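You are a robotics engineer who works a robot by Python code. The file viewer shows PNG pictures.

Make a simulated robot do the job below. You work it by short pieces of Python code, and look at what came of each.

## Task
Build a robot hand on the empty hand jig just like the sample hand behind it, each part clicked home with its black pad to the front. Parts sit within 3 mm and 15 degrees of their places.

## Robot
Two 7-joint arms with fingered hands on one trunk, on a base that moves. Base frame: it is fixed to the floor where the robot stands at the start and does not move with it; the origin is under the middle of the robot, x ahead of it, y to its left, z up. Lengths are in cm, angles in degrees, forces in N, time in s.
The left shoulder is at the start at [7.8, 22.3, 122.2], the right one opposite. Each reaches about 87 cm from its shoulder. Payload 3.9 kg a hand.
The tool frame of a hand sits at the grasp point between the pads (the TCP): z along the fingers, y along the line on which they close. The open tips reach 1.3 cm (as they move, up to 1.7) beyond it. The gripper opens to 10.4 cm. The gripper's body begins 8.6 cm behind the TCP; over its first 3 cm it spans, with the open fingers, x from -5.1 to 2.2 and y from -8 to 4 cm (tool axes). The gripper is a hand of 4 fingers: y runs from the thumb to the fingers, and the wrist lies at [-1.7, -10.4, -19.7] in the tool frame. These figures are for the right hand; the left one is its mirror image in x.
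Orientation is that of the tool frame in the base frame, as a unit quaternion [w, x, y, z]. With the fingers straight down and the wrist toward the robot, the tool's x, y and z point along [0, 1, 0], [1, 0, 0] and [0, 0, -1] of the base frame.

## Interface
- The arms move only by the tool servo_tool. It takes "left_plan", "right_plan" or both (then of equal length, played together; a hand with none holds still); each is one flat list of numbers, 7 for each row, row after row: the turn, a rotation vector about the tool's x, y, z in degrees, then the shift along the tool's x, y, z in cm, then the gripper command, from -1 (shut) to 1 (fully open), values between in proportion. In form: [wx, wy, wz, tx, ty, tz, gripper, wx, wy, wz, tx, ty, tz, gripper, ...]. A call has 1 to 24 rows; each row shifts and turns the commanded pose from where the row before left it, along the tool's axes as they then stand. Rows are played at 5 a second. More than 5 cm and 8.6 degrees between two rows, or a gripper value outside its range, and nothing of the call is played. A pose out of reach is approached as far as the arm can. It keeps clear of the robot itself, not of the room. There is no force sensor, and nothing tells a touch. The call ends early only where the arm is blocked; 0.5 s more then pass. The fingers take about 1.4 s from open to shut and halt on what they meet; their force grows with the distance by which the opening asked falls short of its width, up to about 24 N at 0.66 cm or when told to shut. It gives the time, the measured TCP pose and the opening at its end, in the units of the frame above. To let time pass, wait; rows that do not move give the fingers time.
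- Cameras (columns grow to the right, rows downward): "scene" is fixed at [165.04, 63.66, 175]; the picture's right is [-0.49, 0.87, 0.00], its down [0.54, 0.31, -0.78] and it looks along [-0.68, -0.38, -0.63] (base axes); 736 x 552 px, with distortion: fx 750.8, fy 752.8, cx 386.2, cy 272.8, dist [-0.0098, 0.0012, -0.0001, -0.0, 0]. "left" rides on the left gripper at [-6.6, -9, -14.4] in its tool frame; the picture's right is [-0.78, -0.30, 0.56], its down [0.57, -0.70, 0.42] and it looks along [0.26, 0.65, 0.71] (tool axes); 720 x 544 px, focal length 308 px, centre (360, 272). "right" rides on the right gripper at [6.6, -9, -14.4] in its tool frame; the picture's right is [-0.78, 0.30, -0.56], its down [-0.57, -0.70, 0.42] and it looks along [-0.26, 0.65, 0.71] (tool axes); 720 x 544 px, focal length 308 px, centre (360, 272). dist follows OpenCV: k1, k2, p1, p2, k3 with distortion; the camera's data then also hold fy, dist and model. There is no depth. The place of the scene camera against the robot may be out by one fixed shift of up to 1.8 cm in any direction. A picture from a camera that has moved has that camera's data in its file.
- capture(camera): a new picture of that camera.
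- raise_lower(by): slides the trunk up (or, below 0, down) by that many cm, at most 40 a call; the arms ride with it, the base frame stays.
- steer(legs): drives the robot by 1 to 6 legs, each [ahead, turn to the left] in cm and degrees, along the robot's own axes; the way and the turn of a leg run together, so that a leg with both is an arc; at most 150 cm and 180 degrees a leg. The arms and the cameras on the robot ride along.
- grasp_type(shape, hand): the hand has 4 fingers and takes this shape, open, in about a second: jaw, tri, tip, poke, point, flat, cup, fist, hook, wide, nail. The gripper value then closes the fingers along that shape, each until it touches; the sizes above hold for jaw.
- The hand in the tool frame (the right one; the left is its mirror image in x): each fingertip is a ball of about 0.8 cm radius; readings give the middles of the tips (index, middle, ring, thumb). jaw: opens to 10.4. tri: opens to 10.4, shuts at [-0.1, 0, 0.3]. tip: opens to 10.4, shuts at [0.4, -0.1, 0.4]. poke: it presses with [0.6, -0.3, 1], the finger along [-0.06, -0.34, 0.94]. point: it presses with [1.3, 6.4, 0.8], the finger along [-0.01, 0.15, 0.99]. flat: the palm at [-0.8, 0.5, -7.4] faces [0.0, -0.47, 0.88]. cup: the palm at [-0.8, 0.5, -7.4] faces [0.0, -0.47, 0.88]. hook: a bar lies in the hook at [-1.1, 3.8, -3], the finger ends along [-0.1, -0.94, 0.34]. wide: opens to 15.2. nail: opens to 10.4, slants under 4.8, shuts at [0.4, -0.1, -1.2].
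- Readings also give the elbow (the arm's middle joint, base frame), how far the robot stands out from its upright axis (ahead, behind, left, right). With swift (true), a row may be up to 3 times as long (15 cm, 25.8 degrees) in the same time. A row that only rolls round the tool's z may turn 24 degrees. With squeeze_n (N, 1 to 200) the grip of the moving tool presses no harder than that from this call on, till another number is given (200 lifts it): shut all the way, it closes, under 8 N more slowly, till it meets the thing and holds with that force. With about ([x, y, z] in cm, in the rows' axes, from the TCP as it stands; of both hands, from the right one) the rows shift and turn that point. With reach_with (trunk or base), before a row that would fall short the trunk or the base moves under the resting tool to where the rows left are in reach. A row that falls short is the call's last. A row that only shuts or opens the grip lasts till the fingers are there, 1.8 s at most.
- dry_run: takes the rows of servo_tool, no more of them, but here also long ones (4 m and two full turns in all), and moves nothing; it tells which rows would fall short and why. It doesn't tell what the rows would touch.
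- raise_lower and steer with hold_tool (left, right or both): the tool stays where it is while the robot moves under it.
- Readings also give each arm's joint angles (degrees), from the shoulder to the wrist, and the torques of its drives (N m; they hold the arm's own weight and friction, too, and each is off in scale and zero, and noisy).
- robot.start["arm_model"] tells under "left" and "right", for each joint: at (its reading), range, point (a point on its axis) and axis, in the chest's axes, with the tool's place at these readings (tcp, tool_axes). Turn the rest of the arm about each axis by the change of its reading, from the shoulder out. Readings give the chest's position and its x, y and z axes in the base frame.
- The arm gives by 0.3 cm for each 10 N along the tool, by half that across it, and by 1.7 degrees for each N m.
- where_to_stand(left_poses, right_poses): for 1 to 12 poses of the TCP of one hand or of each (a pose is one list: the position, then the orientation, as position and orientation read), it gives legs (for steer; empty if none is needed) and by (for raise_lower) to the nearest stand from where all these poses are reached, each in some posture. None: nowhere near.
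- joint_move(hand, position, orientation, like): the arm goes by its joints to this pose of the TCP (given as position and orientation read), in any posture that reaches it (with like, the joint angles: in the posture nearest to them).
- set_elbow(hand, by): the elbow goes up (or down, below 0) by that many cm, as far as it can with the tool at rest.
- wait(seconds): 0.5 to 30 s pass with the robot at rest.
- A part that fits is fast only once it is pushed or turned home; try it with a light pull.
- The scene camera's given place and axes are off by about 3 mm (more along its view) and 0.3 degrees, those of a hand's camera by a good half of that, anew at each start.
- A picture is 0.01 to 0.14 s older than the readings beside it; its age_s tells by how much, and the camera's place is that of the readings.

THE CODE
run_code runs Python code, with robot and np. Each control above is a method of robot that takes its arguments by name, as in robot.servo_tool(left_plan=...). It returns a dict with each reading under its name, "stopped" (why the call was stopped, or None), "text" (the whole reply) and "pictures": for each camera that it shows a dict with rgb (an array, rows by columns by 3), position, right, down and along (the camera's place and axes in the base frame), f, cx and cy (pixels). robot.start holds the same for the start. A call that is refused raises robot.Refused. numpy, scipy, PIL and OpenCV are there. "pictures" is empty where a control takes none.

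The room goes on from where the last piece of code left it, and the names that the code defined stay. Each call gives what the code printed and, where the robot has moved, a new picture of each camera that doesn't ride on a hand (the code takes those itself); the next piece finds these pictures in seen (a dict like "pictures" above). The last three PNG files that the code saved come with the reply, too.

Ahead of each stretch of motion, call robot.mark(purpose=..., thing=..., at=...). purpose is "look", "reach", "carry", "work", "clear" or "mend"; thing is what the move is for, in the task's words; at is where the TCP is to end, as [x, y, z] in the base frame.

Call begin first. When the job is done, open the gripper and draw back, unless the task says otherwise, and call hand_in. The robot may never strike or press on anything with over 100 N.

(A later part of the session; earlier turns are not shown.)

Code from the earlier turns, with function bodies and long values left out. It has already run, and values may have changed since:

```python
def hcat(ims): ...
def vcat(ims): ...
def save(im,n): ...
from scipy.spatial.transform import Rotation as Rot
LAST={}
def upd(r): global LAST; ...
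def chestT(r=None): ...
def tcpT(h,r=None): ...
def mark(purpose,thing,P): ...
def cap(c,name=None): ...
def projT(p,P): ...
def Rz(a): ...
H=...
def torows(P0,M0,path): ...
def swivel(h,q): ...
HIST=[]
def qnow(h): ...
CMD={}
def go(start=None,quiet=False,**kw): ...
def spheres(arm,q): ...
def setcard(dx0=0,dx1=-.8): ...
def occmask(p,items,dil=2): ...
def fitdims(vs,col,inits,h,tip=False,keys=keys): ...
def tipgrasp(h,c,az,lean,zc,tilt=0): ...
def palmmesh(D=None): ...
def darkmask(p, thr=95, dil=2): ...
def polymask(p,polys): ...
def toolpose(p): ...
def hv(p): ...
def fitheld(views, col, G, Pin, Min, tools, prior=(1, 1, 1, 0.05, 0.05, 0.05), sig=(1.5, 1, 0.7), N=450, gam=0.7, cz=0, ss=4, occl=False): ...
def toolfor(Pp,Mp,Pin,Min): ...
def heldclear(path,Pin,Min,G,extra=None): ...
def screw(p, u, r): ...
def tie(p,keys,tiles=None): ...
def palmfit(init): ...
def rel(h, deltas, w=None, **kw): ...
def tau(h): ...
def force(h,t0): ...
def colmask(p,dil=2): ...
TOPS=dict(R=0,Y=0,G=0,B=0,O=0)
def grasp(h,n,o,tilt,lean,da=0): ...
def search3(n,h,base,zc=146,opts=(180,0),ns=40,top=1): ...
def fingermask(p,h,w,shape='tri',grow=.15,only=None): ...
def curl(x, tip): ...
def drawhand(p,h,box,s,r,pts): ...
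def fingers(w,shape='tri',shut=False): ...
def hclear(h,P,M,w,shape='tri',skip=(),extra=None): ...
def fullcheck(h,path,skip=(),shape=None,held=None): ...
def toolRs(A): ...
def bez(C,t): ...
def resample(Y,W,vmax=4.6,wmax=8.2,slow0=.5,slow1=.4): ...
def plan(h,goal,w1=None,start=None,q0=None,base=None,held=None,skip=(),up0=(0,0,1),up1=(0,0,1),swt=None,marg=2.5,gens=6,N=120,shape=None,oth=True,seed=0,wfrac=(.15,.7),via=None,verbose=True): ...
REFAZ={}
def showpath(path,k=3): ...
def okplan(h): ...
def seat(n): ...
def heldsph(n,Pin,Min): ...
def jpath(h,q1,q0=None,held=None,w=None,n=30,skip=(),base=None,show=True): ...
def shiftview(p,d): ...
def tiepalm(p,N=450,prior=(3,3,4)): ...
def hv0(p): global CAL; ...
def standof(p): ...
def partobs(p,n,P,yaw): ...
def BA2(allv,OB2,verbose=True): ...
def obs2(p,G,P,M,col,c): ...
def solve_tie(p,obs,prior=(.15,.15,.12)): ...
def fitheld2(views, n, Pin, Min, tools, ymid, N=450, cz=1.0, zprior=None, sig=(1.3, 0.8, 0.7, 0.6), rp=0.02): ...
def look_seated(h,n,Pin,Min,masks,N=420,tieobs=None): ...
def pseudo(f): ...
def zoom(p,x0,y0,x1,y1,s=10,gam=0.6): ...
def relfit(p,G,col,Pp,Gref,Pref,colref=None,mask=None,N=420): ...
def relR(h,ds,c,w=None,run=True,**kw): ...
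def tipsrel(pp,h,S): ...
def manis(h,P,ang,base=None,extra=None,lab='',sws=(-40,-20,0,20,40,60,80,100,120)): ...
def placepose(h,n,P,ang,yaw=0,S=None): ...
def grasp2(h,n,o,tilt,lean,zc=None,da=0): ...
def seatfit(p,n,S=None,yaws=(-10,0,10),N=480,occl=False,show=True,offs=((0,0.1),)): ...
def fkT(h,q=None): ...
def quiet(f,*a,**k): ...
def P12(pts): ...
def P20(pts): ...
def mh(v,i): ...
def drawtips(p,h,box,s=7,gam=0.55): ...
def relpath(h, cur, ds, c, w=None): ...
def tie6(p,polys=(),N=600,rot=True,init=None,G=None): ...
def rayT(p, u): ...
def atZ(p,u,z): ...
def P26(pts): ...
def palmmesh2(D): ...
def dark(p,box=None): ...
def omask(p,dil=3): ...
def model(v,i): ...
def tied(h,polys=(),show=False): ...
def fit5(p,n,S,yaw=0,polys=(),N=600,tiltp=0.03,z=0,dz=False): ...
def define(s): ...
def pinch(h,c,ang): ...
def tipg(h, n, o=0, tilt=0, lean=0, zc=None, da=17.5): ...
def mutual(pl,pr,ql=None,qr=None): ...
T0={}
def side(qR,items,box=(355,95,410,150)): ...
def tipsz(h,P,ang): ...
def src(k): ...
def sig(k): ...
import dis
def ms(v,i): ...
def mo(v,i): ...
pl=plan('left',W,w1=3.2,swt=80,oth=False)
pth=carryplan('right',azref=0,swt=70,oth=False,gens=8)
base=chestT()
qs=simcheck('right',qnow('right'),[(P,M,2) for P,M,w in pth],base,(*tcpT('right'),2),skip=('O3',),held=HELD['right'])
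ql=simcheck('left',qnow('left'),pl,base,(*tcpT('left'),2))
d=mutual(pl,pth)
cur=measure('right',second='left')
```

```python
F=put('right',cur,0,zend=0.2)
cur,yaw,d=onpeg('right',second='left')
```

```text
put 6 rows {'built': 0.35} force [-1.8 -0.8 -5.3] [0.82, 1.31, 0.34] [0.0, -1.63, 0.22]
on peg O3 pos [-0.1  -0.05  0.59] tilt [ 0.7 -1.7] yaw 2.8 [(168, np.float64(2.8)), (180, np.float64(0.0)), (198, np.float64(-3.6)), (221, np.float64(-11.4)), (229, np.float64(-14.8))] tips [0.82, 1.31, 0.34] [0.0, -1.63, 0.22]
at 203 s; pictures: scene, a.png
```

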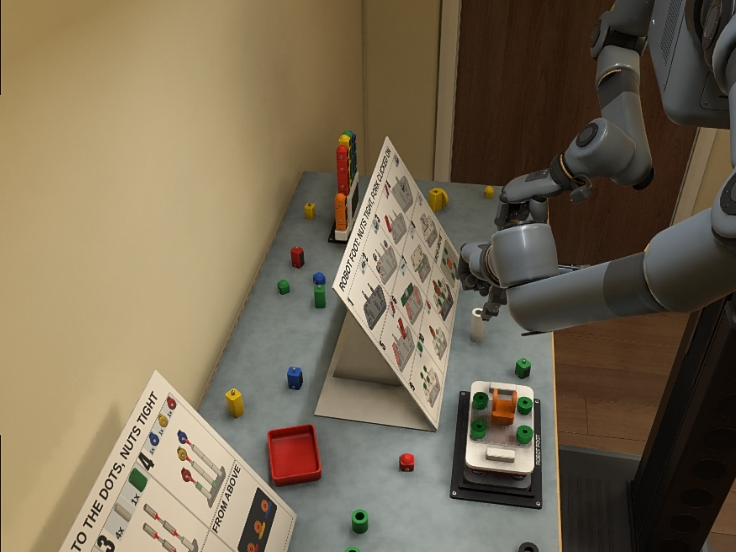

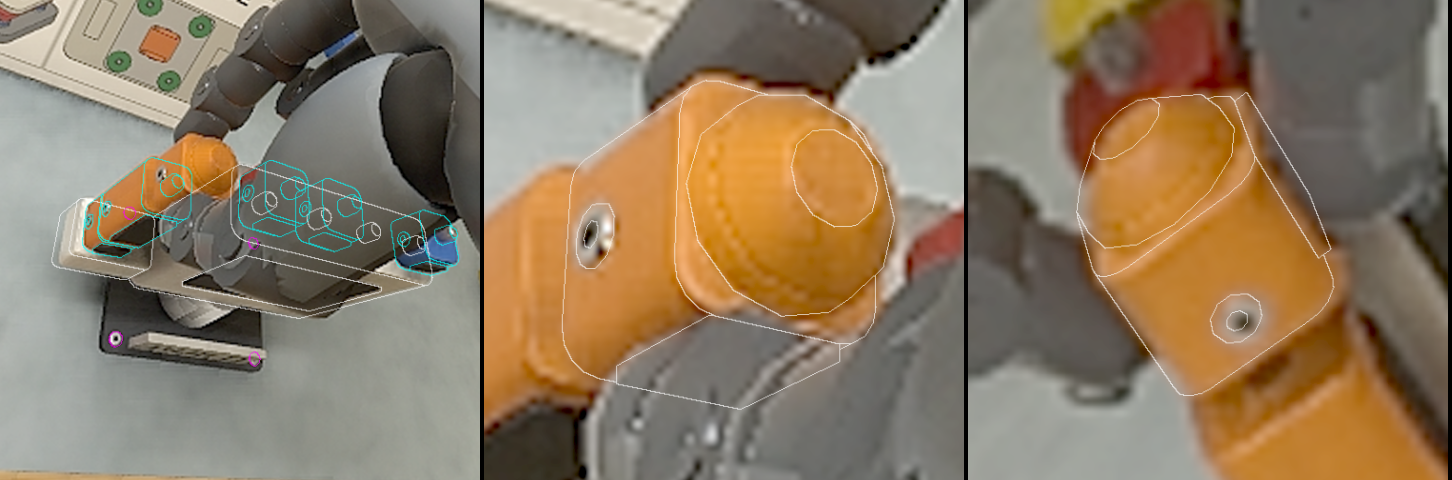

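```python
h='right';mark('carry',label('O3'),tcpT(h)[0]+[0.15,0.05,-0.4])
rel(h,[(0.07,0.03,0.25),(0.16,0.07,0.2),(0.16,0.07,0.0)]);print(force(h,T0[h]).round(1))
cur,yaw,d=onpeg('right',second='left')
```

```text
[-0.2  0.  -5.5]
on peg O3 pos [-0.12 -0.01  0.64] tilt [-0.2 -1.5] yaw 2.7 [(198, np.float64(2.7)), (201, np.float64(3.3)), (215, np.float64(-4.1)), (232, np.float64(-13.8)), (241, np.float64(-15.7))] tips [0.82, 1.31, 0.34] [0.0, -1.63, 0.22]
at 204 s; pictures: scene, a.png
```

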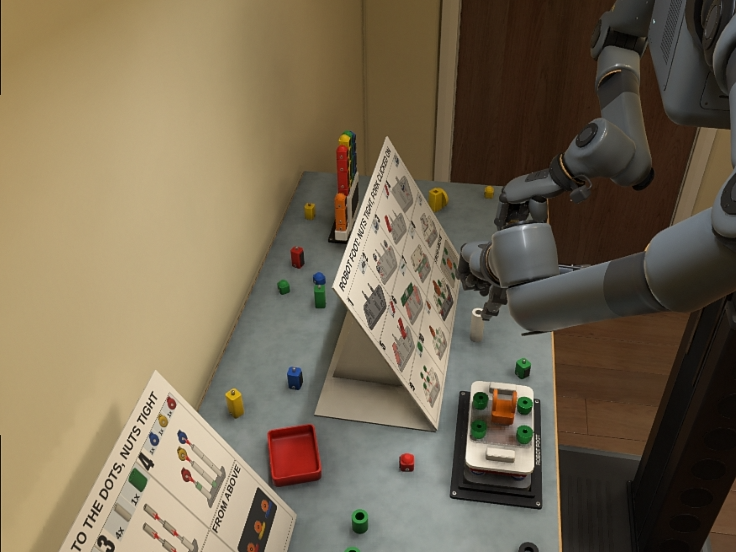

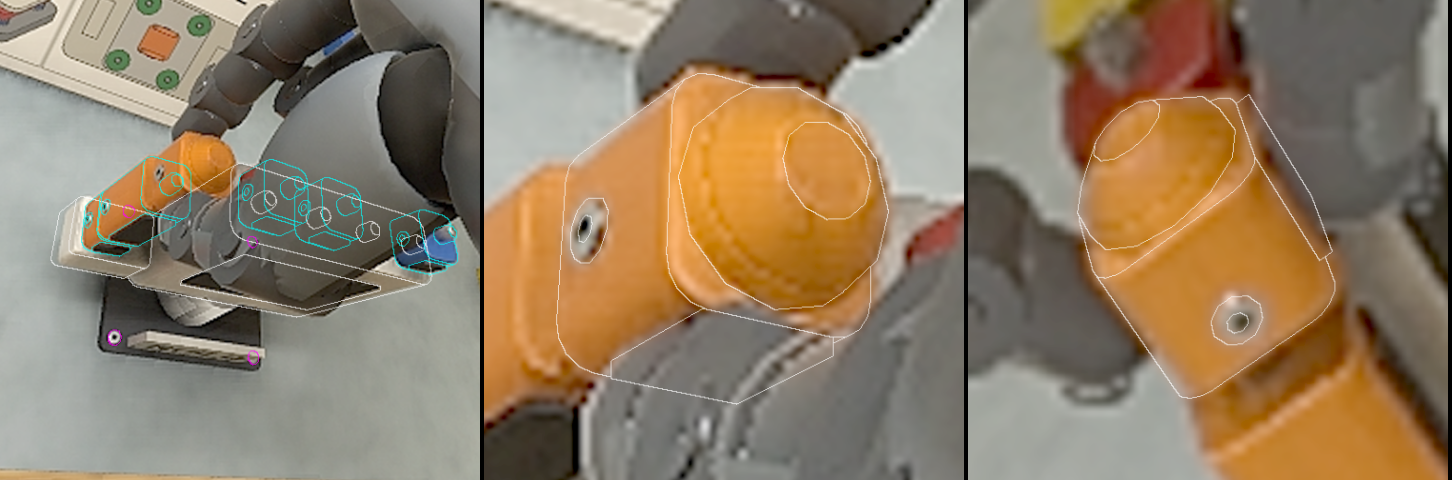

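```python
mark('mend',label('O3'),tcpT(h)[0]+[0.15,0,0.2])
rel(h,[(0,0,0.35),(0,0,0.6)]);print(force(h,T0[h]).round(1))
cur=measure('right',second='left')
```

```text
[-0.1  0.   0.8]
tie [ 0.06  0.15 -0.09] [-0.1 -0.   0.1] sd [0.09 0.11 0.2 ] {'jfl': [0.1, -0.0], 'O1': [-0.6, 0.0]} tool [ 7.92 37.24 98.21]
tie [ 0.14  0.01 -0.25] [-0.1  0.   0.2] sd [0.15 0.22 0.22] {'jfl': [-0.2, -0.6], 'O1': [0.2, 0.8]} tool [ 13.15  59.97 101.89]
held O3 d [-0.   -0.04 -0.  ] [-1.7 -0.6 -3. ] costs [(108, -3), (108, 2), (149, 21)] | bottom rel seat [-0.05 -0.17  0.95] rot [-1.6 -2.7  5.5]
 in hand: shift [-0.01 -0.   -0.  ] turn [1.1 1.5 3. ] tips in part [[-1.21, -0.04, 1.08], [1.82, -0.41, 1.25]]
at 205 s; pictures: scene, a.png
```

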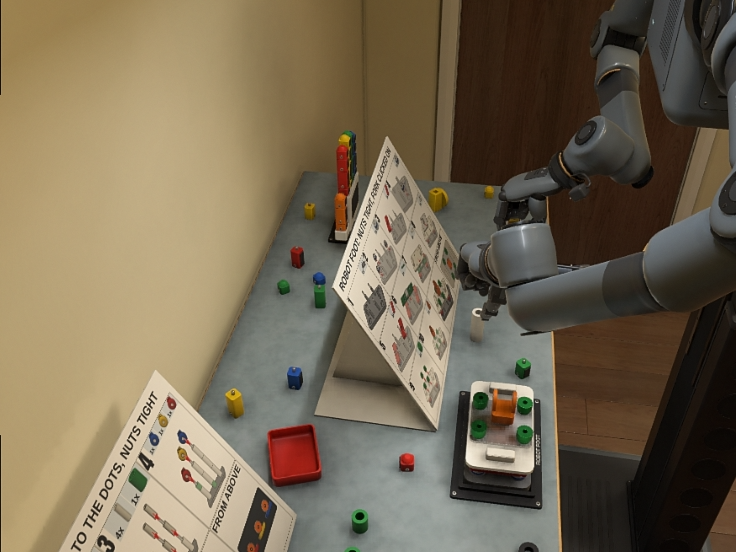

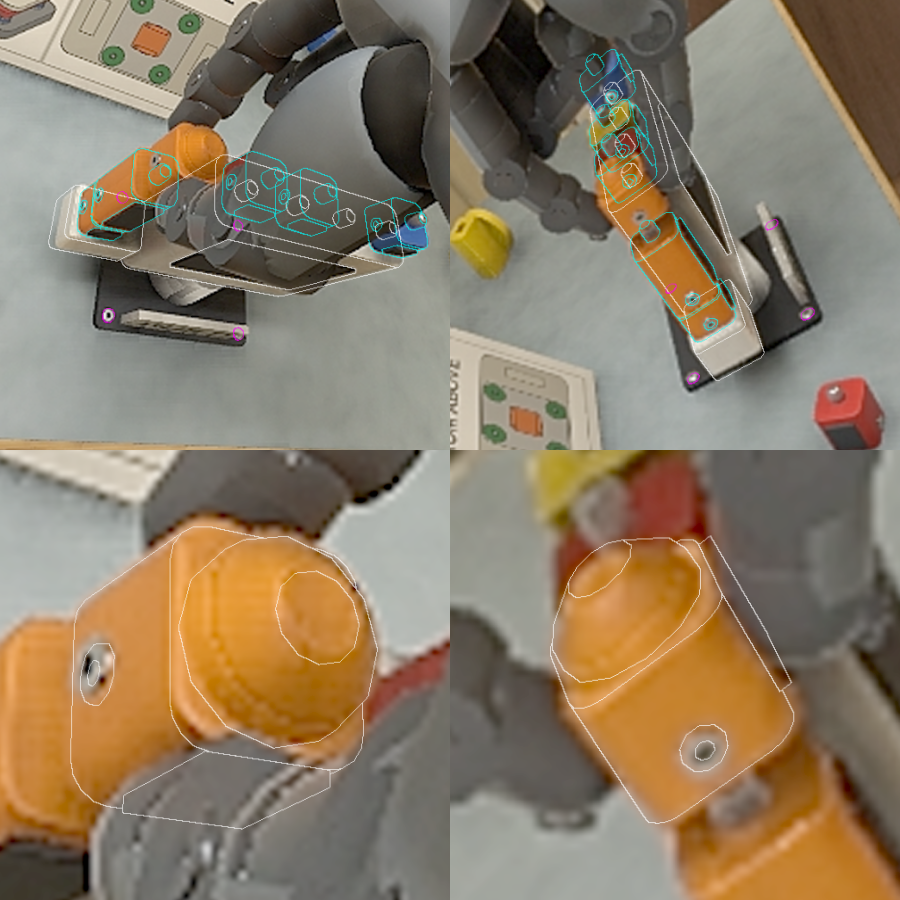

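```python
define('''
LOG=[];CMD={}
if '_servo0' not in globals(): _servo0=robot.servo_tool
def _servo(**kw):
    for h in ('left','right'):
        if kw.get(h+'_plan') is not None:
            P,M=CMD.get(h) or tcpT(h)
            for r in np.array(kw[h+'_plan']).reshape(-1,7):
                P=P+M@r[3:6];M=M@Rot.from_rotvec(r[:3],degrees=True).as_matrix()
            CMD[h]=(P,M)
    return _servo0(**kw)
robot.servo_tool=_servo
def lag(h):
    P,M=tcpT(h);Pc,Mc=CMD[h];e=P-Pc;r=Rot.from_matrix(M@Mc.T).as_rotvec(degrees=True)
    print(' lag',h,e.round(2),r.round(1),'q',qnow(h).round(0),'zc',chestT()[1][2].round(2));return e
''')
n,a,b=HELD[h];P,M=cur;c=P+M@a+M@b@[0,0,1.0]
Mp=Rot.from_rotvec([-0.5,-1.8,3.2],degrees=True).as_matrix()@Rz(180);HELD[h]=(n,M.T@(c-Mp@[0,0,1.0]-P),M.T@Mp)
print((P+M@HELD[h][1]-seat(n)).round(2))
F=put('right',cur,0,zend=0.25);lag(h)
cur,yaw,d=onpeg('right',second='left',yaws=(-4,0,4))
```

```text
[-0.07 -0.16  0.95]
put 6 rows {'built': 0.33} force [-1.7  0.6 -3.7] [0.82, 1.31, 0.34] [-0.09, -1.48, 0.25]
 lag right [0.13 0.04 0.32] [-0.3 -0.1  0.1] q [ 13.  35. -90. 117. -22. -95. 112.] zc 145.92
on peg O3 pos [0.09 0.   0.44] tilt [-2.3  1.9] yaw 0.8 [(136, np.float64(0.8)), (136, np.float64(0.3)), (143, np.float64(2.3))] tips [0.82, 1.31, 0.34] [-0.09, -1.48, 0.25]
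at 206 s; pictures: scene, a.png
```

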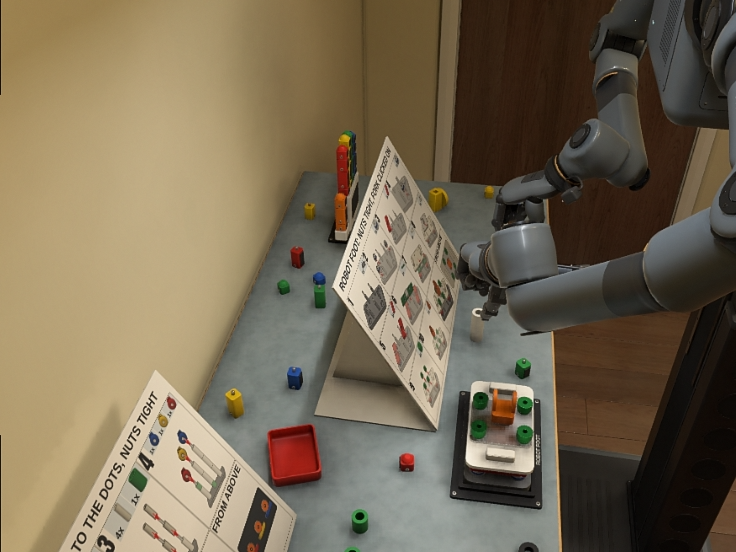

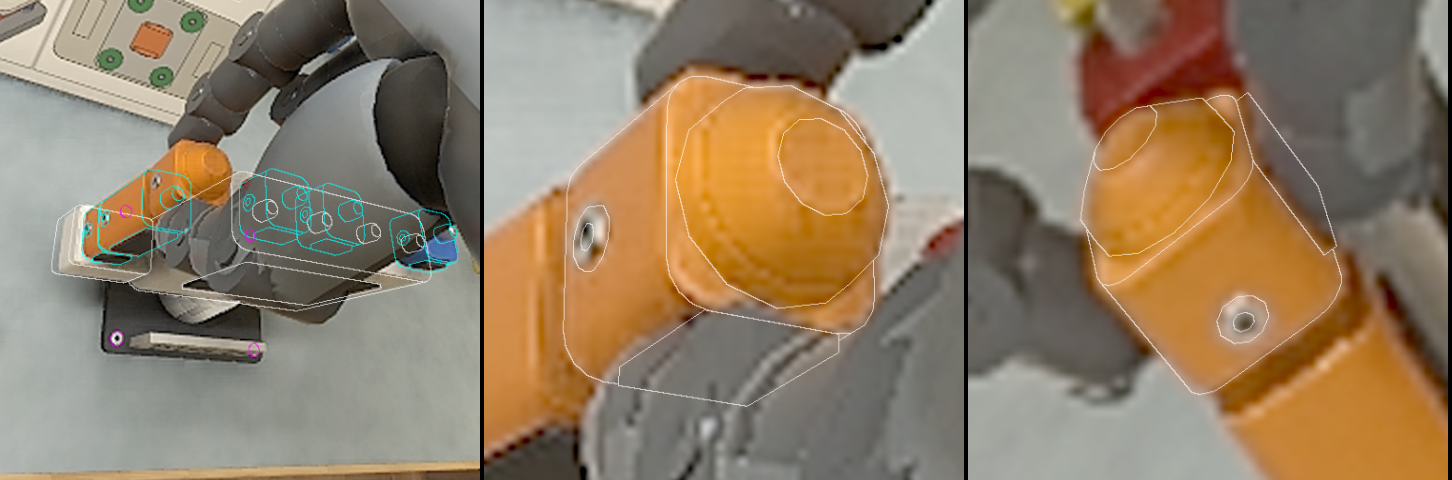

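```python
mark('work',label('O3'),tcpT(h)[0]-[0,0,0.45]);pl0=hv(cap('left'))
rel(h,[(-0.06,0,-0.15),(-0.08,0,-0.3)]);print(force(h,T0[h]).round(1));lag(h)
pl1=hv(cap('left'));print(reldrop(pl0,pl1,'O3',seat('O3')+[0,0,0.3]))
cur,yaw,d=onpeg('right',second='left',yaws=(-4,0,4))
```

```text
[-2.5  1.5 -5.1]
 lag right [ 0.03 -0.14 -0.09] [ 0.1 -0.1 -0. ] q [ 12.  35. -90. 117. -23. -94. 112.] zc 145.92
(-0.24, 0.04, 233)
on peg O3 pos [ 0.11 -0.06  0.08] tilt [-2.6  0.8] yaw -4.0 [(115, np.float64(-4.0)), (115, np.float64(-5.2)), (115, np.float64(-1.9))] tips [0.82, 1.31, 0.34] [0.04, -1.59, 0.18]
at 207 s; pictures: scene, a.png
```

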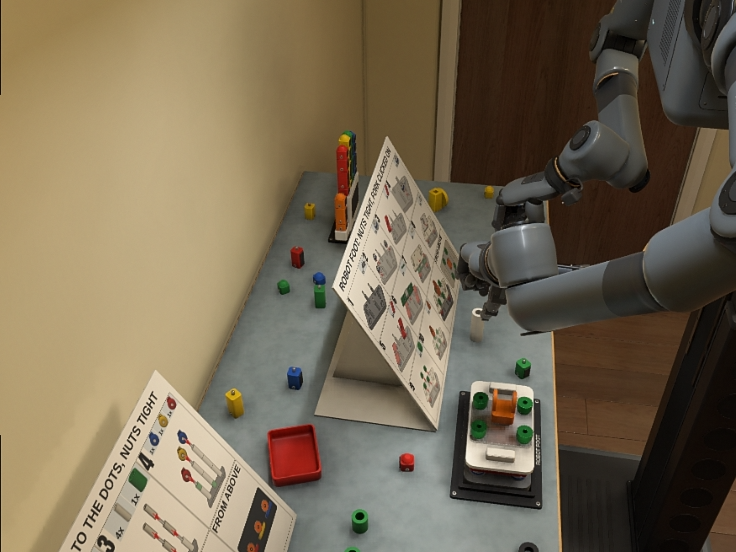

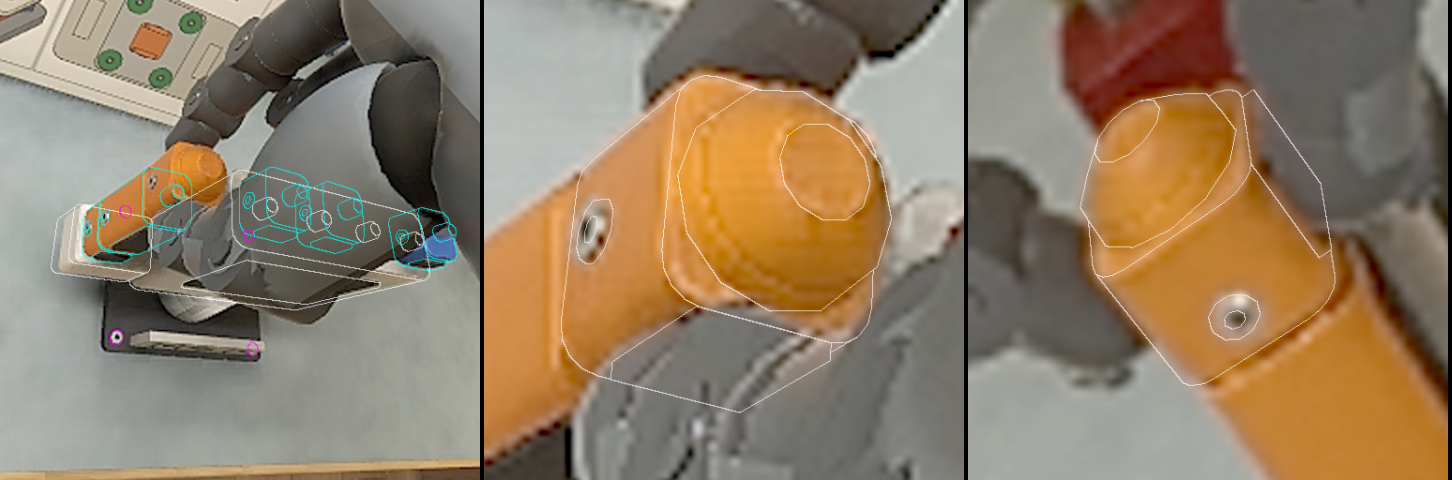

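```python
define('''
def relto(a,b,n,S=None,dz0=0.0):
    # travel of part n along z against what it stands on, between two pictures of a (nearly) resting camera
    S=(BUILT[n][0] if n in BUILT else seat(n)) if S is None else S;a=bare(a);par=parent(n);G=mesh(H[n],n[1]=='3')
    own=occmask(a,[(G,S+[0,0,dz0],Rz(180))],1)['occ']>0;col=cv2.dilate((cmask(a['rgb'],n[0])>0.4).astype(np.uint8),np.ones((3,3)))>0
    hid=addocc(dict(a,occ=np.zeros(own.shape)),nearer(a,n,S),1)['occ']>0
    m=own&col&~hid
    items=[(PM,np.r_[PALM,ZJ],Rz(180))] if not par else [(mesh(H[k],False),BUILT[k][0],Rz(180)) for k in BUILT if k[0]==n[0] and k!=n]
    pm=occmask(a,items,2)['occ']>0;pm&=~(cv2.dilate(own.astype(np.uint8),np.ones((5,5)))>0)
    if par: pm&=col&~hid
    else: pm&=(a['rgb'].astype(int).sum(2)>200)|(b['rgb'].astype(int).sum(2)>200)
    d1=regi(a,b,m);d0=regi(a,b,pm);u0=projT(a,S+[0,0,0.6]).ravel();dz=(projT(a,S+[0,0,0.7]).ravel()-u0)*10
    d=d1-d0;return round(float(d@dz/(dz@dz)),2),round(float(d@[dz[1],-dz[0]]/(dz@dz)),2),int(m.sum()),int(pm.sum())
''')
pa0=hv(cap('right'))
rel(h,[(0,0,-0.3),(0,0,-0.62)]);F=force(h,T0[h]);print(F.round(1));lag(h)
pl2=hv(cap('left'));pa1=hv(cap('right'));print('drop',relto(pl1,pl2,'O3'),relto(pa0,pa1,'O3'))
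if -F[2]<13.5:
    rel(h,[(0,0,-0.2)]);F=force(h,T0[h]);print(F.round(1));lag(h);pl2=hv(cap('left'));pa1=hv(cap('right'));print('drop',relto(pl1,pl2,'O3'),relto(pa0,pa1,'O3'))
d=-F[2]/19.5+0.12
rel(h,[(0,0,d*0.55),(0,0,d)]);F2=force(h,T0[h]);print('pulled',round(d,2),F2.round(1));lag(h)
pl3=hv(cap('left'));pa2=hv(cap('right'));print('rise',relto(pl2,pl3,'O3'),relto(pa1,pa2,'O3'))
uv=projT(pl1,seat('O3')).round().astype(int).ravel();bx=(uv[0]-35,uv[1]-35,uv[0]+40,uv[1]+55)
save(vcat([hcat([zoom(p,*bx,s=6) for p in (pl1,pl2,pl3)]),hcat([zoom(p,280,290,390,380,s=4) for p in (pa0,pa1,pa2)])]),'a.png')
```

```text
[ -1.4   3.2 -11.5]
 lag right [-0.03  0.03  0.53] [ 0.2 -0.3 -0. ] q [ 12.  34. -90. 116. -23. -94. 112.] zc 145.92
drop (-0.13, 0.01, 715, 797) (-0.06, 0.04, 1368, 961)
[ -1.7  -0.2 -11.4]
 lag right [0.09 0.21 0.06] [ 0.  -0.3 -0. ] q [ 12.  34. -90. 116. -23. -94. 112.] zc 145.9
drop (-0.21, -0.04, 715, 797) (-0.17, -0.06, 1368, 961)
pulled 0.7 [-1.4 -0.5 -3.3]
 lag right [ 0.05 -0.12 -0.7 ] [-0.2  0.6  0. ] q [ 12.  34. -89. 116. -23. -94. 112.] zc 145.95
rise (0.1, -0.05, 723, 801) (0.04, -0.13, 1524, 1074)
at 210 s; pictures: scene, a.png
```

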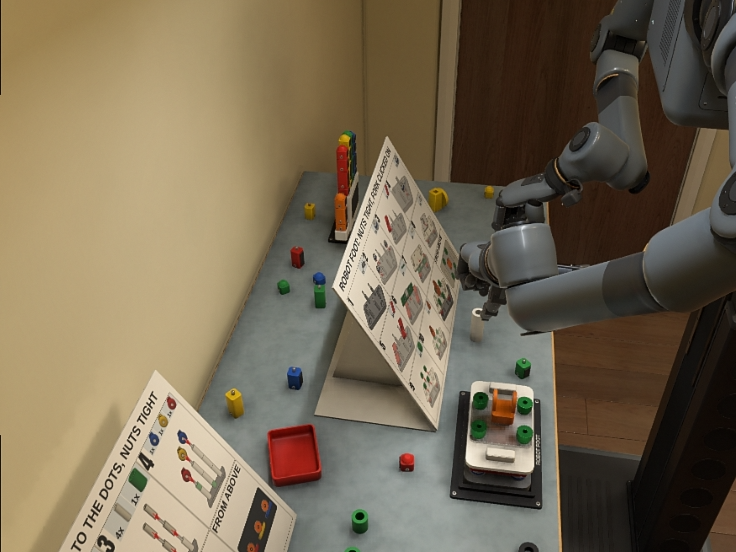

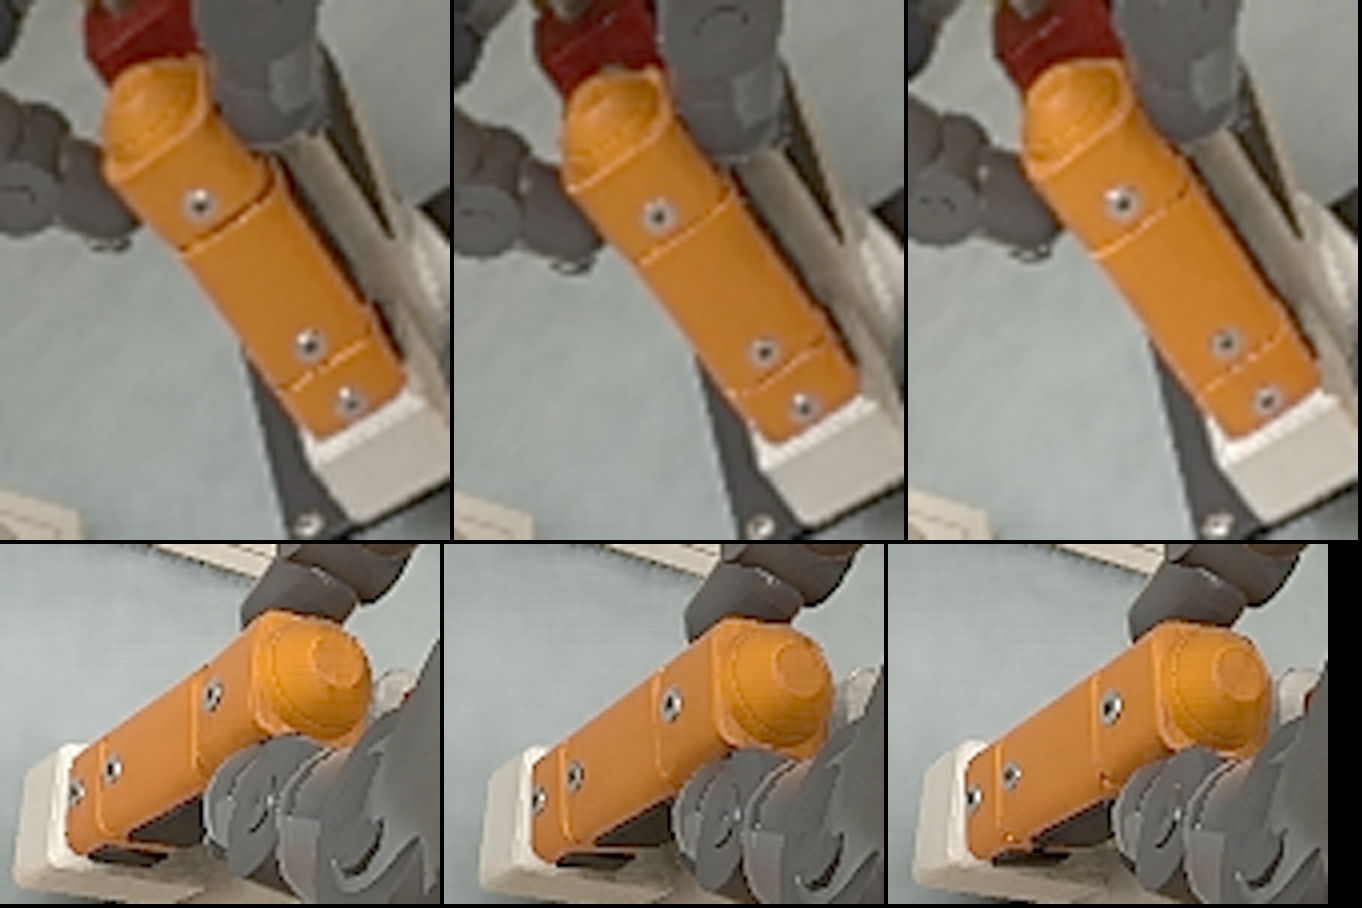

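```python
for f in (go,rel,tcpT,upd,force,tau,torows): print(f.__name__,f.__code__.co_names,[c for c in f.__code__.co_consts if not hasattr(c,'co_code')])
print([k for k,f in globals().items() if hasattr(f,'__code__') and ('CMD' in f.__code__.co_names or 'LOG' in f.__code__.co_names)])
print(CMD, tcpT('right')[0])
```

```text
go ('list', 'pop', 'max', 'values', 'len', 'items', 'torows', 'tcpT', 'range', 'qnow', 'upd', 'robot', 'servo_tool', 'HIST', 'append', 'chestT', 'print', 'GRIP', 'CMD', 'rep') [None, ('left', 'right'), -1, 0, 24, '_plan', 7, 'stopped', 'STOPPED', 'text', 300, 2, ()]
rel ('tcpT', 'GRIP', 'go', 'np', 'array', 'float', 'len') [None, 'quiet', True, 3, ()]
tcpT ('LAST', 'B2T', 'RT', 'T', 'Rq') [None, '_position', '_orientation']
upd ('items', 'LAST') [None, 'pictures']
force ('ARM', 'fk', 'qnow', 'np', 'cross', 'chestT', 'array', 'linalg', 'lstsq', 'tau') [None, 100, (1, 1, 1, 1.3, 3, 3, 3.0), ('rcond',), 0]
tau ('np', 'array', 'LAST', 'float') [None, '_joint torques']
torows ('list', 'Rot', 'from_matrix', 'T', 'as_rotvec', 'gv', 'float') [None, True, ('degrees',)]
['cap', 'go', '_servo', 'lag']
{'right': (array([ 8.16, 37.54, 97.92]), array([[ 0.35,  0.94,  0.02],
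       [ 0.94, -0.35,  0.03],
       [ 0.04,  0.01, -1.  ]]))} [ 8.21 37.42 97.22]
at 210 s; pictures: none, as the robot has not moved
```

```python
import io,contextlib
b=io.StringIO()
with contextlib.redirect_stdout(b): dis.dis(cap)
print(' '.join(l.split()[-1].strip('()') for l in b.getvalue().splitlines() if '(' in l))
robot.servo_tool=_servo0
define('''
def lag(h):
    P,M=tcpT(h);Pc,Mc=CMD[h][:2];e=P-Pc
    print(' off aim',h,e.round(2),end=';');return e
''')
print(len(HIST),HIST[-1] if len(str(HIST[-1]))<600 else type(HIST[-1]))
```

```text
robot NULL|self c 'camera', r 'pictures' c p c 'scene' bool(== L1 NULL p p p 'cam' NULL LAST p 'read' LOG NULL|self p name L2 NULL cv2 NULL|self p 'rgb' None 2 2 cv2 INTER_CUBIC 'interpolation' name p
120 ('right', array([ 12.3,  34.3, -89.6, 116. , -23.1, -93.6, 112.4]), [(array([ 8.16, 37.54, 97.61]), array([[ 0.35,  0.94,  0.02],
       [ 0.94, -0.35,  0.03],
       [ 0.04,  0.01, -1.  ]]), 0), (array([ 8.16, 37.54, 97.92]), array([[ 0.35,  0.94,  0.02],
       [ 0.94, -0.35,  0.03],
       [ 0.04,  0.01, -1.  ]]), 0)], array([ 12.2,  34.4, -89.4, 116.5, -22.8, -94. , 111.9]), (array([[ 1.  ,  0.03,  0.  ],
       [-0.03,  1.  ,  0.  ],
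       [-0.  , -0.  ,  1.  ]]), array([-20.72,  41.53, 145.95])))
at 210 s; pictures: none, as the robot has not moved
```

```python
define('''
def rivets(a,b,n,S=None):
    # change of the spacing between the side rivets of part n and of the parts under it, cm
    S=(BUILT[n][0] if n in BUILT else seat(n)) if S is None else S;a=bare(a);sy=np.sign(camT(a)[1]-S[1]);out=[]
    chain=[S]+[BUILT[k][0] for k in sorted(BUILT,reverse=True) if k[0]==n[0] and k!=n]
    D=[];yy,xx=np.mgrid[:a['rgb'].shape[0],:a['rgb'].shape[1]]
    for s in chain:
        X=s+[0,sy*0.95,0.6];u=projT(a,X).ravel();dz=(projT(a,X+[0,0,0.1]).ravel()-u)*10;r=max(4,0.5*308/np.linalg.norm(X-camT(a)))
        D.append((regi(a,b,np.hypot(xx-u[0],yy-u[1])<r),dz))
    return [round(float((D[i][0]-D[i+1][0])@D[i][1]/(D[i][1]@D[i][1])),2) for i in range(len(D)-1)]
''')
mark('work',label('O3'),tcpT(h)[0]+[0,0,0.1])
rel(h,[(0,0,0.3),(0,0,0.55)]);F2=force(h,T0[h]);print('pulled',F2.round(1));lag(h)
pl4=hv(cap('left'));pa3=hv(cap('right'))
print([rivets(pl2,x,'O3') for x in (pl1,pl3,pl4)],[rivets(pa1,x,'O3') for x in (pa0,pa2,pa3)])
save(vcat([hcat([zoom(p,*bx,s=6) for p in (pl1,pl2,pl4)]),hcat([zoom(p,280,290,390,380,s=4) for p in (pa0,pa1,pa3)])]),'a.png')
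```

```text
pulled [-0.8  0.4  0.6]
 off aim right [-0.19 -0.03 -0.15];[[0.13, -0.01], [0.06, 0.03], [0.09, 0.3]] [[0.12, -0.05], [0.02, 0.03], [-0.03, -0.02]]
at 210 s; pictures: scene, a.png
```

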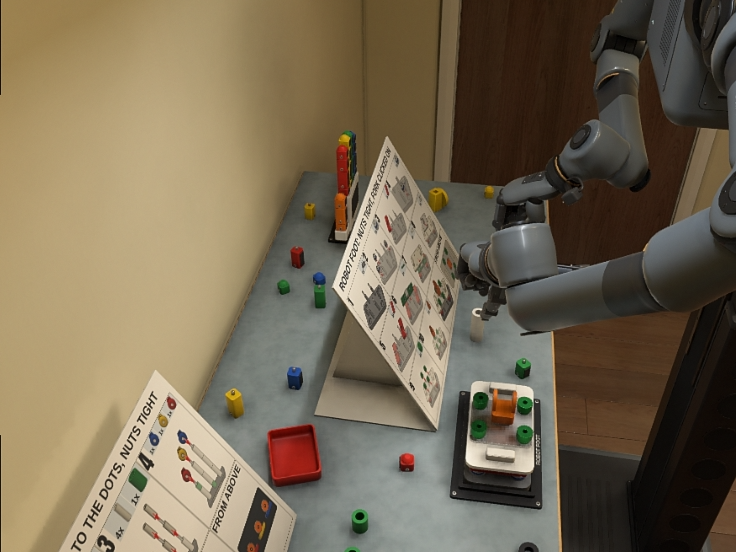

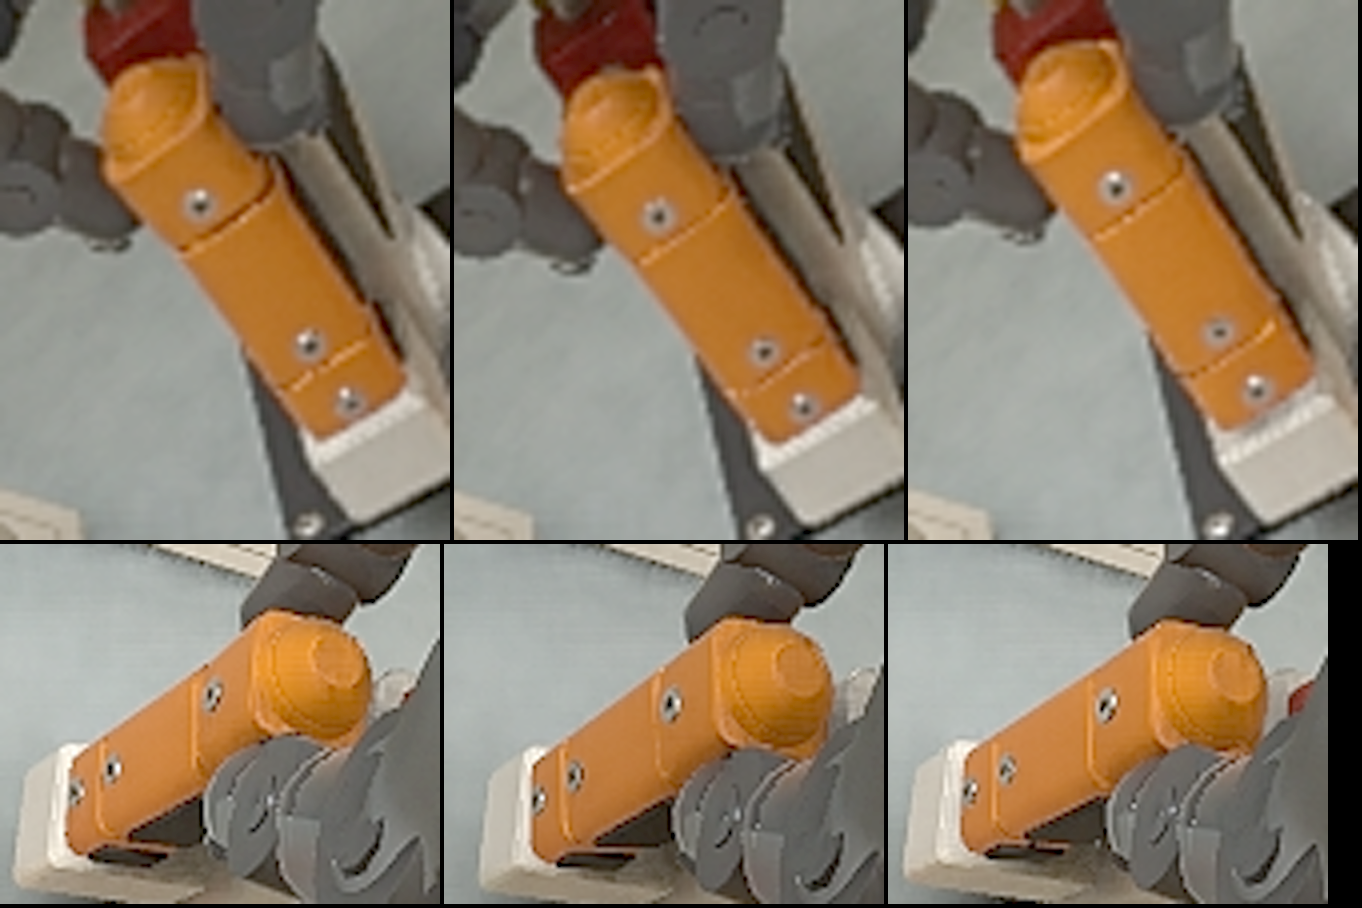

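```python
define('''
def stackfit(k,extra=None,cams=('left','right'),hand=None,pics=None,N=420,name='a.png',z=0.05,show=True,hold=False):
    # the finger k (with part extra on top) as one body: height, lean and yaw about its foot
    L=[(n,BUILT[n][0],BUILT[n][1]) for n in sorted(BUILT) if n[0]==k]+([(extra,seat(extra),0.)] if extra else [])
    S=L[0][1];G=catmesh([(mesh(H[n],n[1]=='3'),s-S,Rz(180+y)) for n,s,y in L]);views=[];top=L[-1][1]+[0,0,1]
    for c in cams:
        if c=='scene': s=shiftview(capS(),-SBS2)
        else:
            s=tieall(c,p=(pics or {}).get(c),held=HELD.get(c),skip=k,show=False)
            s=polymask(s,hm(c)) if c==hand and c in HELD else handocc(c,s,HELD.get(c))
        for h in ('left','right'):
            if h!=c and (h==hand or h in HELD):
                o=s.get('occ');s=scenemask(s,h,tcpT(h),top,w=max(0.3,LAST[h+'_gripper_width']))
                if o is not None: s['occ']=np.maximum(s['occ'],o)
        s=addocc(s,nearer(s,L[0][0],S),1)
        if k=='O' and camT(s)[1]<S[1]: s=addocc(s,[(catmesh([(PM0,np.zeros(3),Rz(180))]),np.r_[PALM,ZJ],np.eye(3))],2)
        views.append(s)
    def m(v,i): return (G,S+v[:3],Rot.from_rotvec(v[3:6],degrees=True).as_matrix())
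    v,cst=fit2(views,k,m,[0,0,z,0,0,0],[0.04]*3+[.4,.4,1.],prior=(6,6,1,0.05,0.05,0.02),sig=(3,2,1.3,0.8,0.7),ss=4,mean=np.array([0,0,z,0,0,0.]))
    _,P,M=m(v,0);t=P+M@(top-S)-top
    if show: print('finger',k,'foot',v[:3].round(2),'lean',v[3:5].round(1),'yaw',v[5].round(1),'top off',t.round(2),'cost',round(cst))
    if name: save(hcat([ov2(p,*m(v,0),N=N,pad=10,gam=0.65) for p in views]),name)
    return v,t
''')
v,t=stackfit('O','O3',hand='right',z=0.3,N=600)
for a,b in ((pl1,pa0),(pl2,pa1),(pl3,pa2)): stackfit('O','O3',hand='right',pics={'left':a,'right':b},name=None)
print(LAST['right_fingertips'])
```

```text
finger O foot [-0.07  0.02  0.46] lean [-0.5 -0.7] yaw 3.3 top off [-0.14  0.07  0.46] cost 204
finger O foot [-0.05 -0.03  0.18] lean [-0.2  1.1] yaw 0.3 top off [ 0.07 -0.    0.18] cost 233
finger O foot [-0.05 -0.02  0.08] lean [-1.6  0.4] yaw 2.7 top off [-0.01  0.16  0.08] cost 177
finger O foot [-0.05 -0.02  0.04] lean [-0.6  0.3] yaw 5.0 top off [-0.03  0.04  0.04] cost 183
[[0.78, 1.31, 0.26], [-1.11, -0.27, -5.74], [-2.99, -0.42, -6.41], [-0.17, -1.63, 0.23]]
at 210 s; pictures: a.png
```

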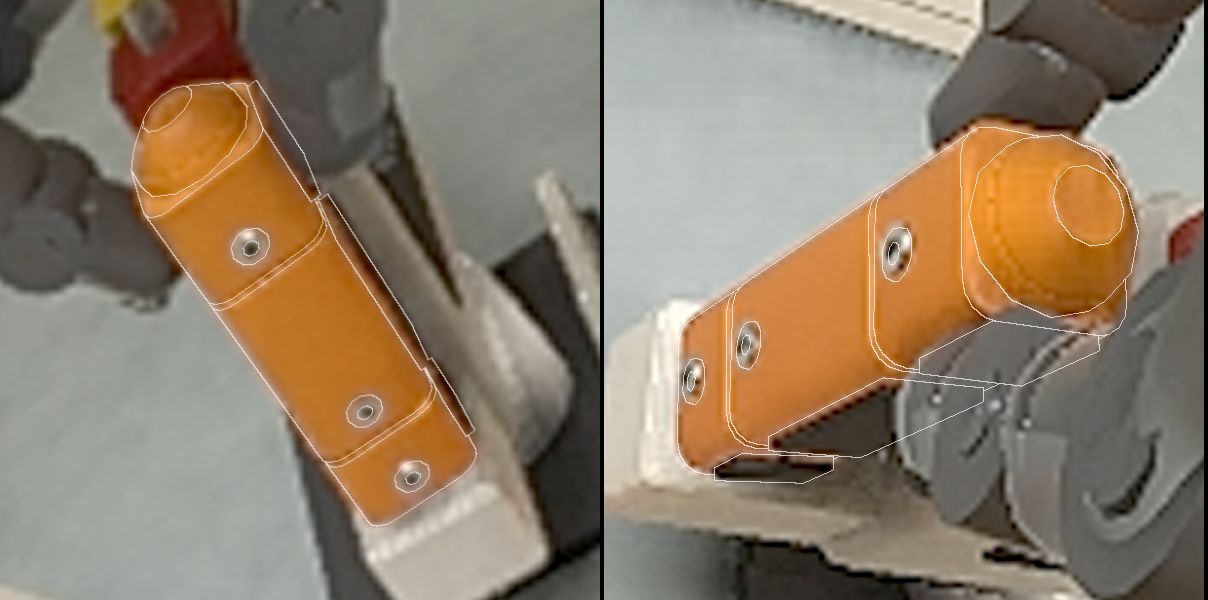

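```python
define('''
def patch(a,X,r):
    u=projT(a,np.array(X,float)).ravel();yy,xx=np.mgrid[:a['rgb'].shape[0],:a['rgb'].shape[1]]
    return np.hypot(xx-u[0],yy-u[1])<r*308/np.linalg.norm(X-camT(a))
def dzof(a,b,X,r,ref):
    u=projT(a,X).ravel();dz=(projT(a,X+[0,0,0.1]).ravel()-u)*10;d=regi(a,b,patch(a,X,r))-ref
    return round(float(d@dz/(dz@dz)),2),round(float(d@[dz[1],-dz[0]]/(dz@dz)),2)
''')
a=tieall('left',p=pl2,show=False,skip='O');S0=BUILT['O0'][0]
mref=patch(a,S0+[0,1.3,-1.6],1.5)
for nm,b in (('pl0',pl0),('pl1',pl1),('pl3',pl3),('pl4',pl4)):
    ref=regi(a,b,mref);print(nm,ref.round(2),[dzof(a,b,S0+[0,0.95,z+0.6],0.55,ref) for z in (0,1.6,5.2)])
uv=projT(a,S0+[0,0.9,0.5]).round().astype(int).ravel();bx2=(uv[0]-18,uv[1]-20,uv[0]+18,uv[1]+20)
save(hcat([zoom(p,*bx2,s=9) for p in (pl0,pl1,pl2,pl3)]),'a.png')
```

```text
pl0 [ 0.39 -0.35] [(0.08, 0.03), (0.16, -0.01), (0.55, -0.01)]
pl1 [ 0.49 -0.45] [(0.09, 0.05), (0.13, 0.01), (0.21, 0.03)]
pl3 [ 0.6  -0.46] [(0.01, -0.14), (0.04, -0.16), (0.1, -0.21)]
pl4 [ 0.57 -0.35] [(0.3, -0.14), (0.35, -0.18), (0.41, -0.29)]
at 210 s; pictures: a.png
```

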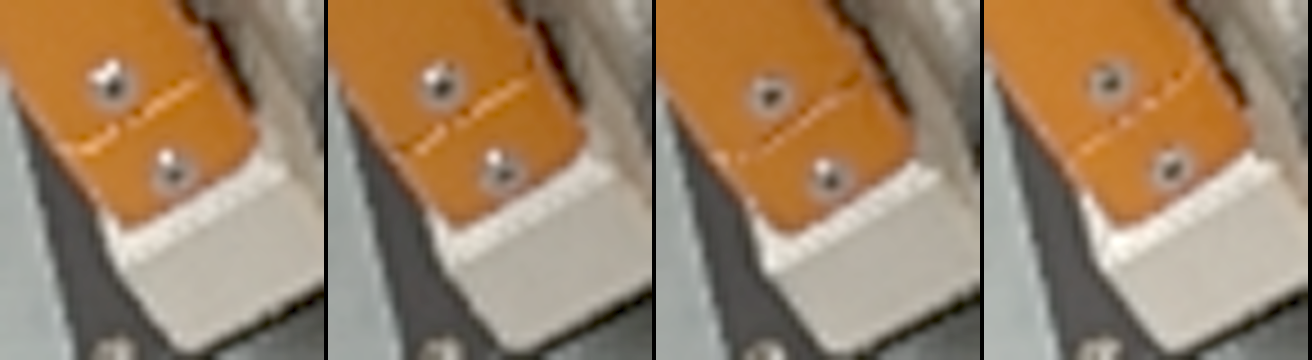

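```python
h='right';mark('mend',label('O0'),tcpT(h)[0]-[0,0,0.45])
c0=tcpT(h);top=seat('O3')+[0,0,1.2]
path=relpath(h,c0,[(0.03,-0.05,-0.25,(0,0,-3.0)),(0.05,-0.1,-0.65,(0,0,-3.0)),(0.05,-0.12,-1.1,(0,0,-3.0)),(0.05,-0.12,-1.55,(0,0,-3.0))],top,w=0)
go(quiet=True,right=path);F=force(h,T0[h]);print(F.round(1),LAST['right_fingertips'][0],LAST['right_fingertips'][3]);lag(h)
pl5=hv(cap('left'));pa5=hv(cap('right'))
ref=regi(a,pl5,mref);print([dzof(a,pl5,S0+[0,0.95,z+0.6],0.55,ref) for z in (0,1.6,5.2)])
v,t=stackfit('O','O3',hand='right',pics={'left':pl5,'right':pa5},N=600)
```

```text
[ -2.6  -1.4 -13.4] [0.78, 1.31, 0.26] [-0.33, -1.6, 0.21]
 off aim right [-0.02  0.27  0.95];[(0.01, 0.02), (0.02, -0.03), (0.03, -0.07)]
finger O foot [-0.08  0.05  0.17] lean [-1.2 -0.2] yaw -0.2 top off [-0.1   0.18  0.17] cost 200
at 212 s; pictures: scene, a.png
```

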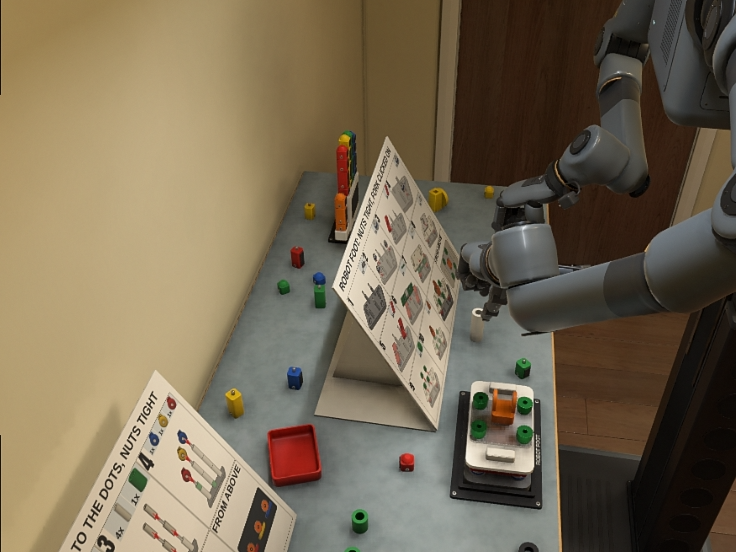

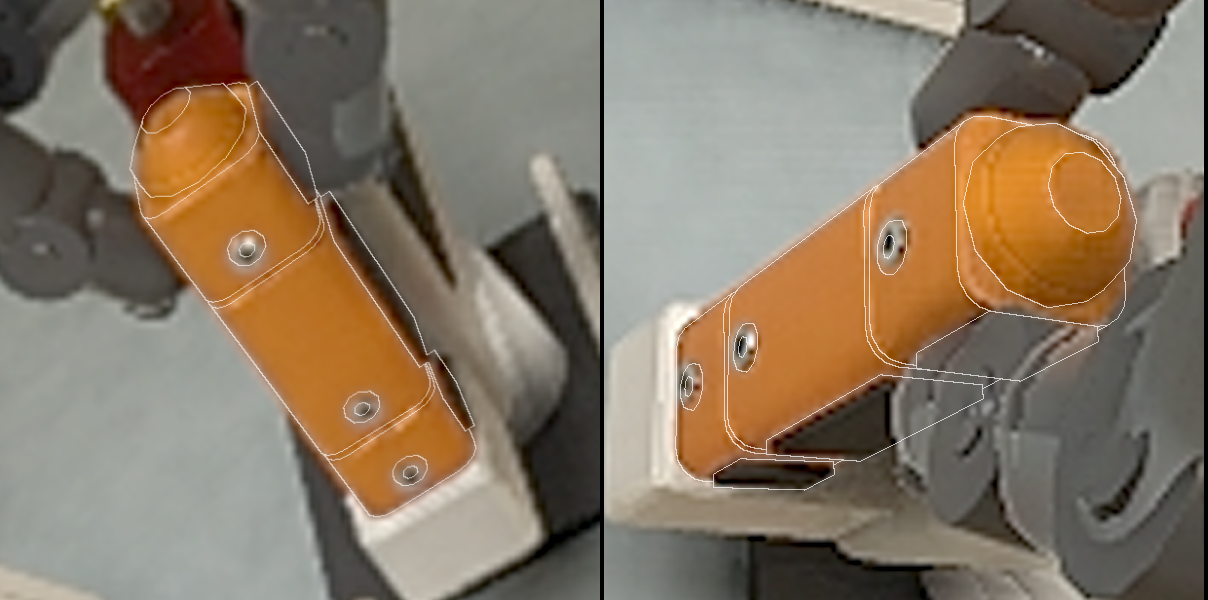

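```python
rel(h,[(0.02,-0.03,-0.35)]);F=force(h,T0[h]);print(F.round(1),LAST['right_fingertips'][0],LAST['right_fingertips'][3]);lag(h)
pl6=hv(cap('left'));pa6=hv(cap('right'))
ref=regi(a,pl6,mref);print([dzof(a,pl6,S0+[0,0.95,z+0.6],0.55,ref) for z in (0,1.6,5.2)])
d=(-F[2]-4.5)/14
rel(h,[(0,0.03,d*0.55),(0,0.06,d)]);F=force(h,T0[h]);print('eased',round(d,2),F.round(1))
pl7=hv(cap('left'));ref=regi(a,pl7,mref);print([dzof(a,pl7,S0+[0,0.95,z+0.6],0.55,ref) for z in (0,1.6,5.2)])
mark('clear',label('O3'),tcpT(h)[0]+[0,0,3]);tp=tau(h)
rel(h,[(0,0,0,3.3)]);print('load was',(-force(h,tp)).round(1));lag(h)
pl8=hv(cap('left'));ref=regi(a,pl8,mref);print([dzof(a,pl8,S0+[0,0.95,z+0.6],0.55,ref) for z in (0,1.6,5.2)])
save(hcat([zoom(p,*bx,s=6) for p in (pl6,pl7,pl8)]),'b.png')
BUILT['O3']=(seat('O3'),0.);TOPS['O']+=H['O3'];HELD.pop(h)
v,t=stackfit('O',hand='right',N=600)
```

```text
[-3.1 -1.1 -5. ] [0.77, 1.02, 0.28] [-0.42, -1.16, 0.12]
 off aim right [ 0.13 -0.04 -0.46];[(0.03, -0.13), (0.16, -0.16), (0.24, -0.24)]
eased 0.04 [-3.8 -1.7 -4.4]
[(0.04, -0.14), (0.13, -0.17), (0.2, -0.27)]
load was [-6.1 -3.8  0.5]
 off aim right [-0.39  0.04  0.08];[(0.08, -0.03), (0.11, -0.03), (0.15, -0.11)]
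finger O foot [ 0.25 -0.41 -0.81] lean [0.4 1.2] yaw 4.5 top off [ 0.38 -0.45 -0.81] cost 315
at 215 s; pictures: scene, b.png, a.png
```

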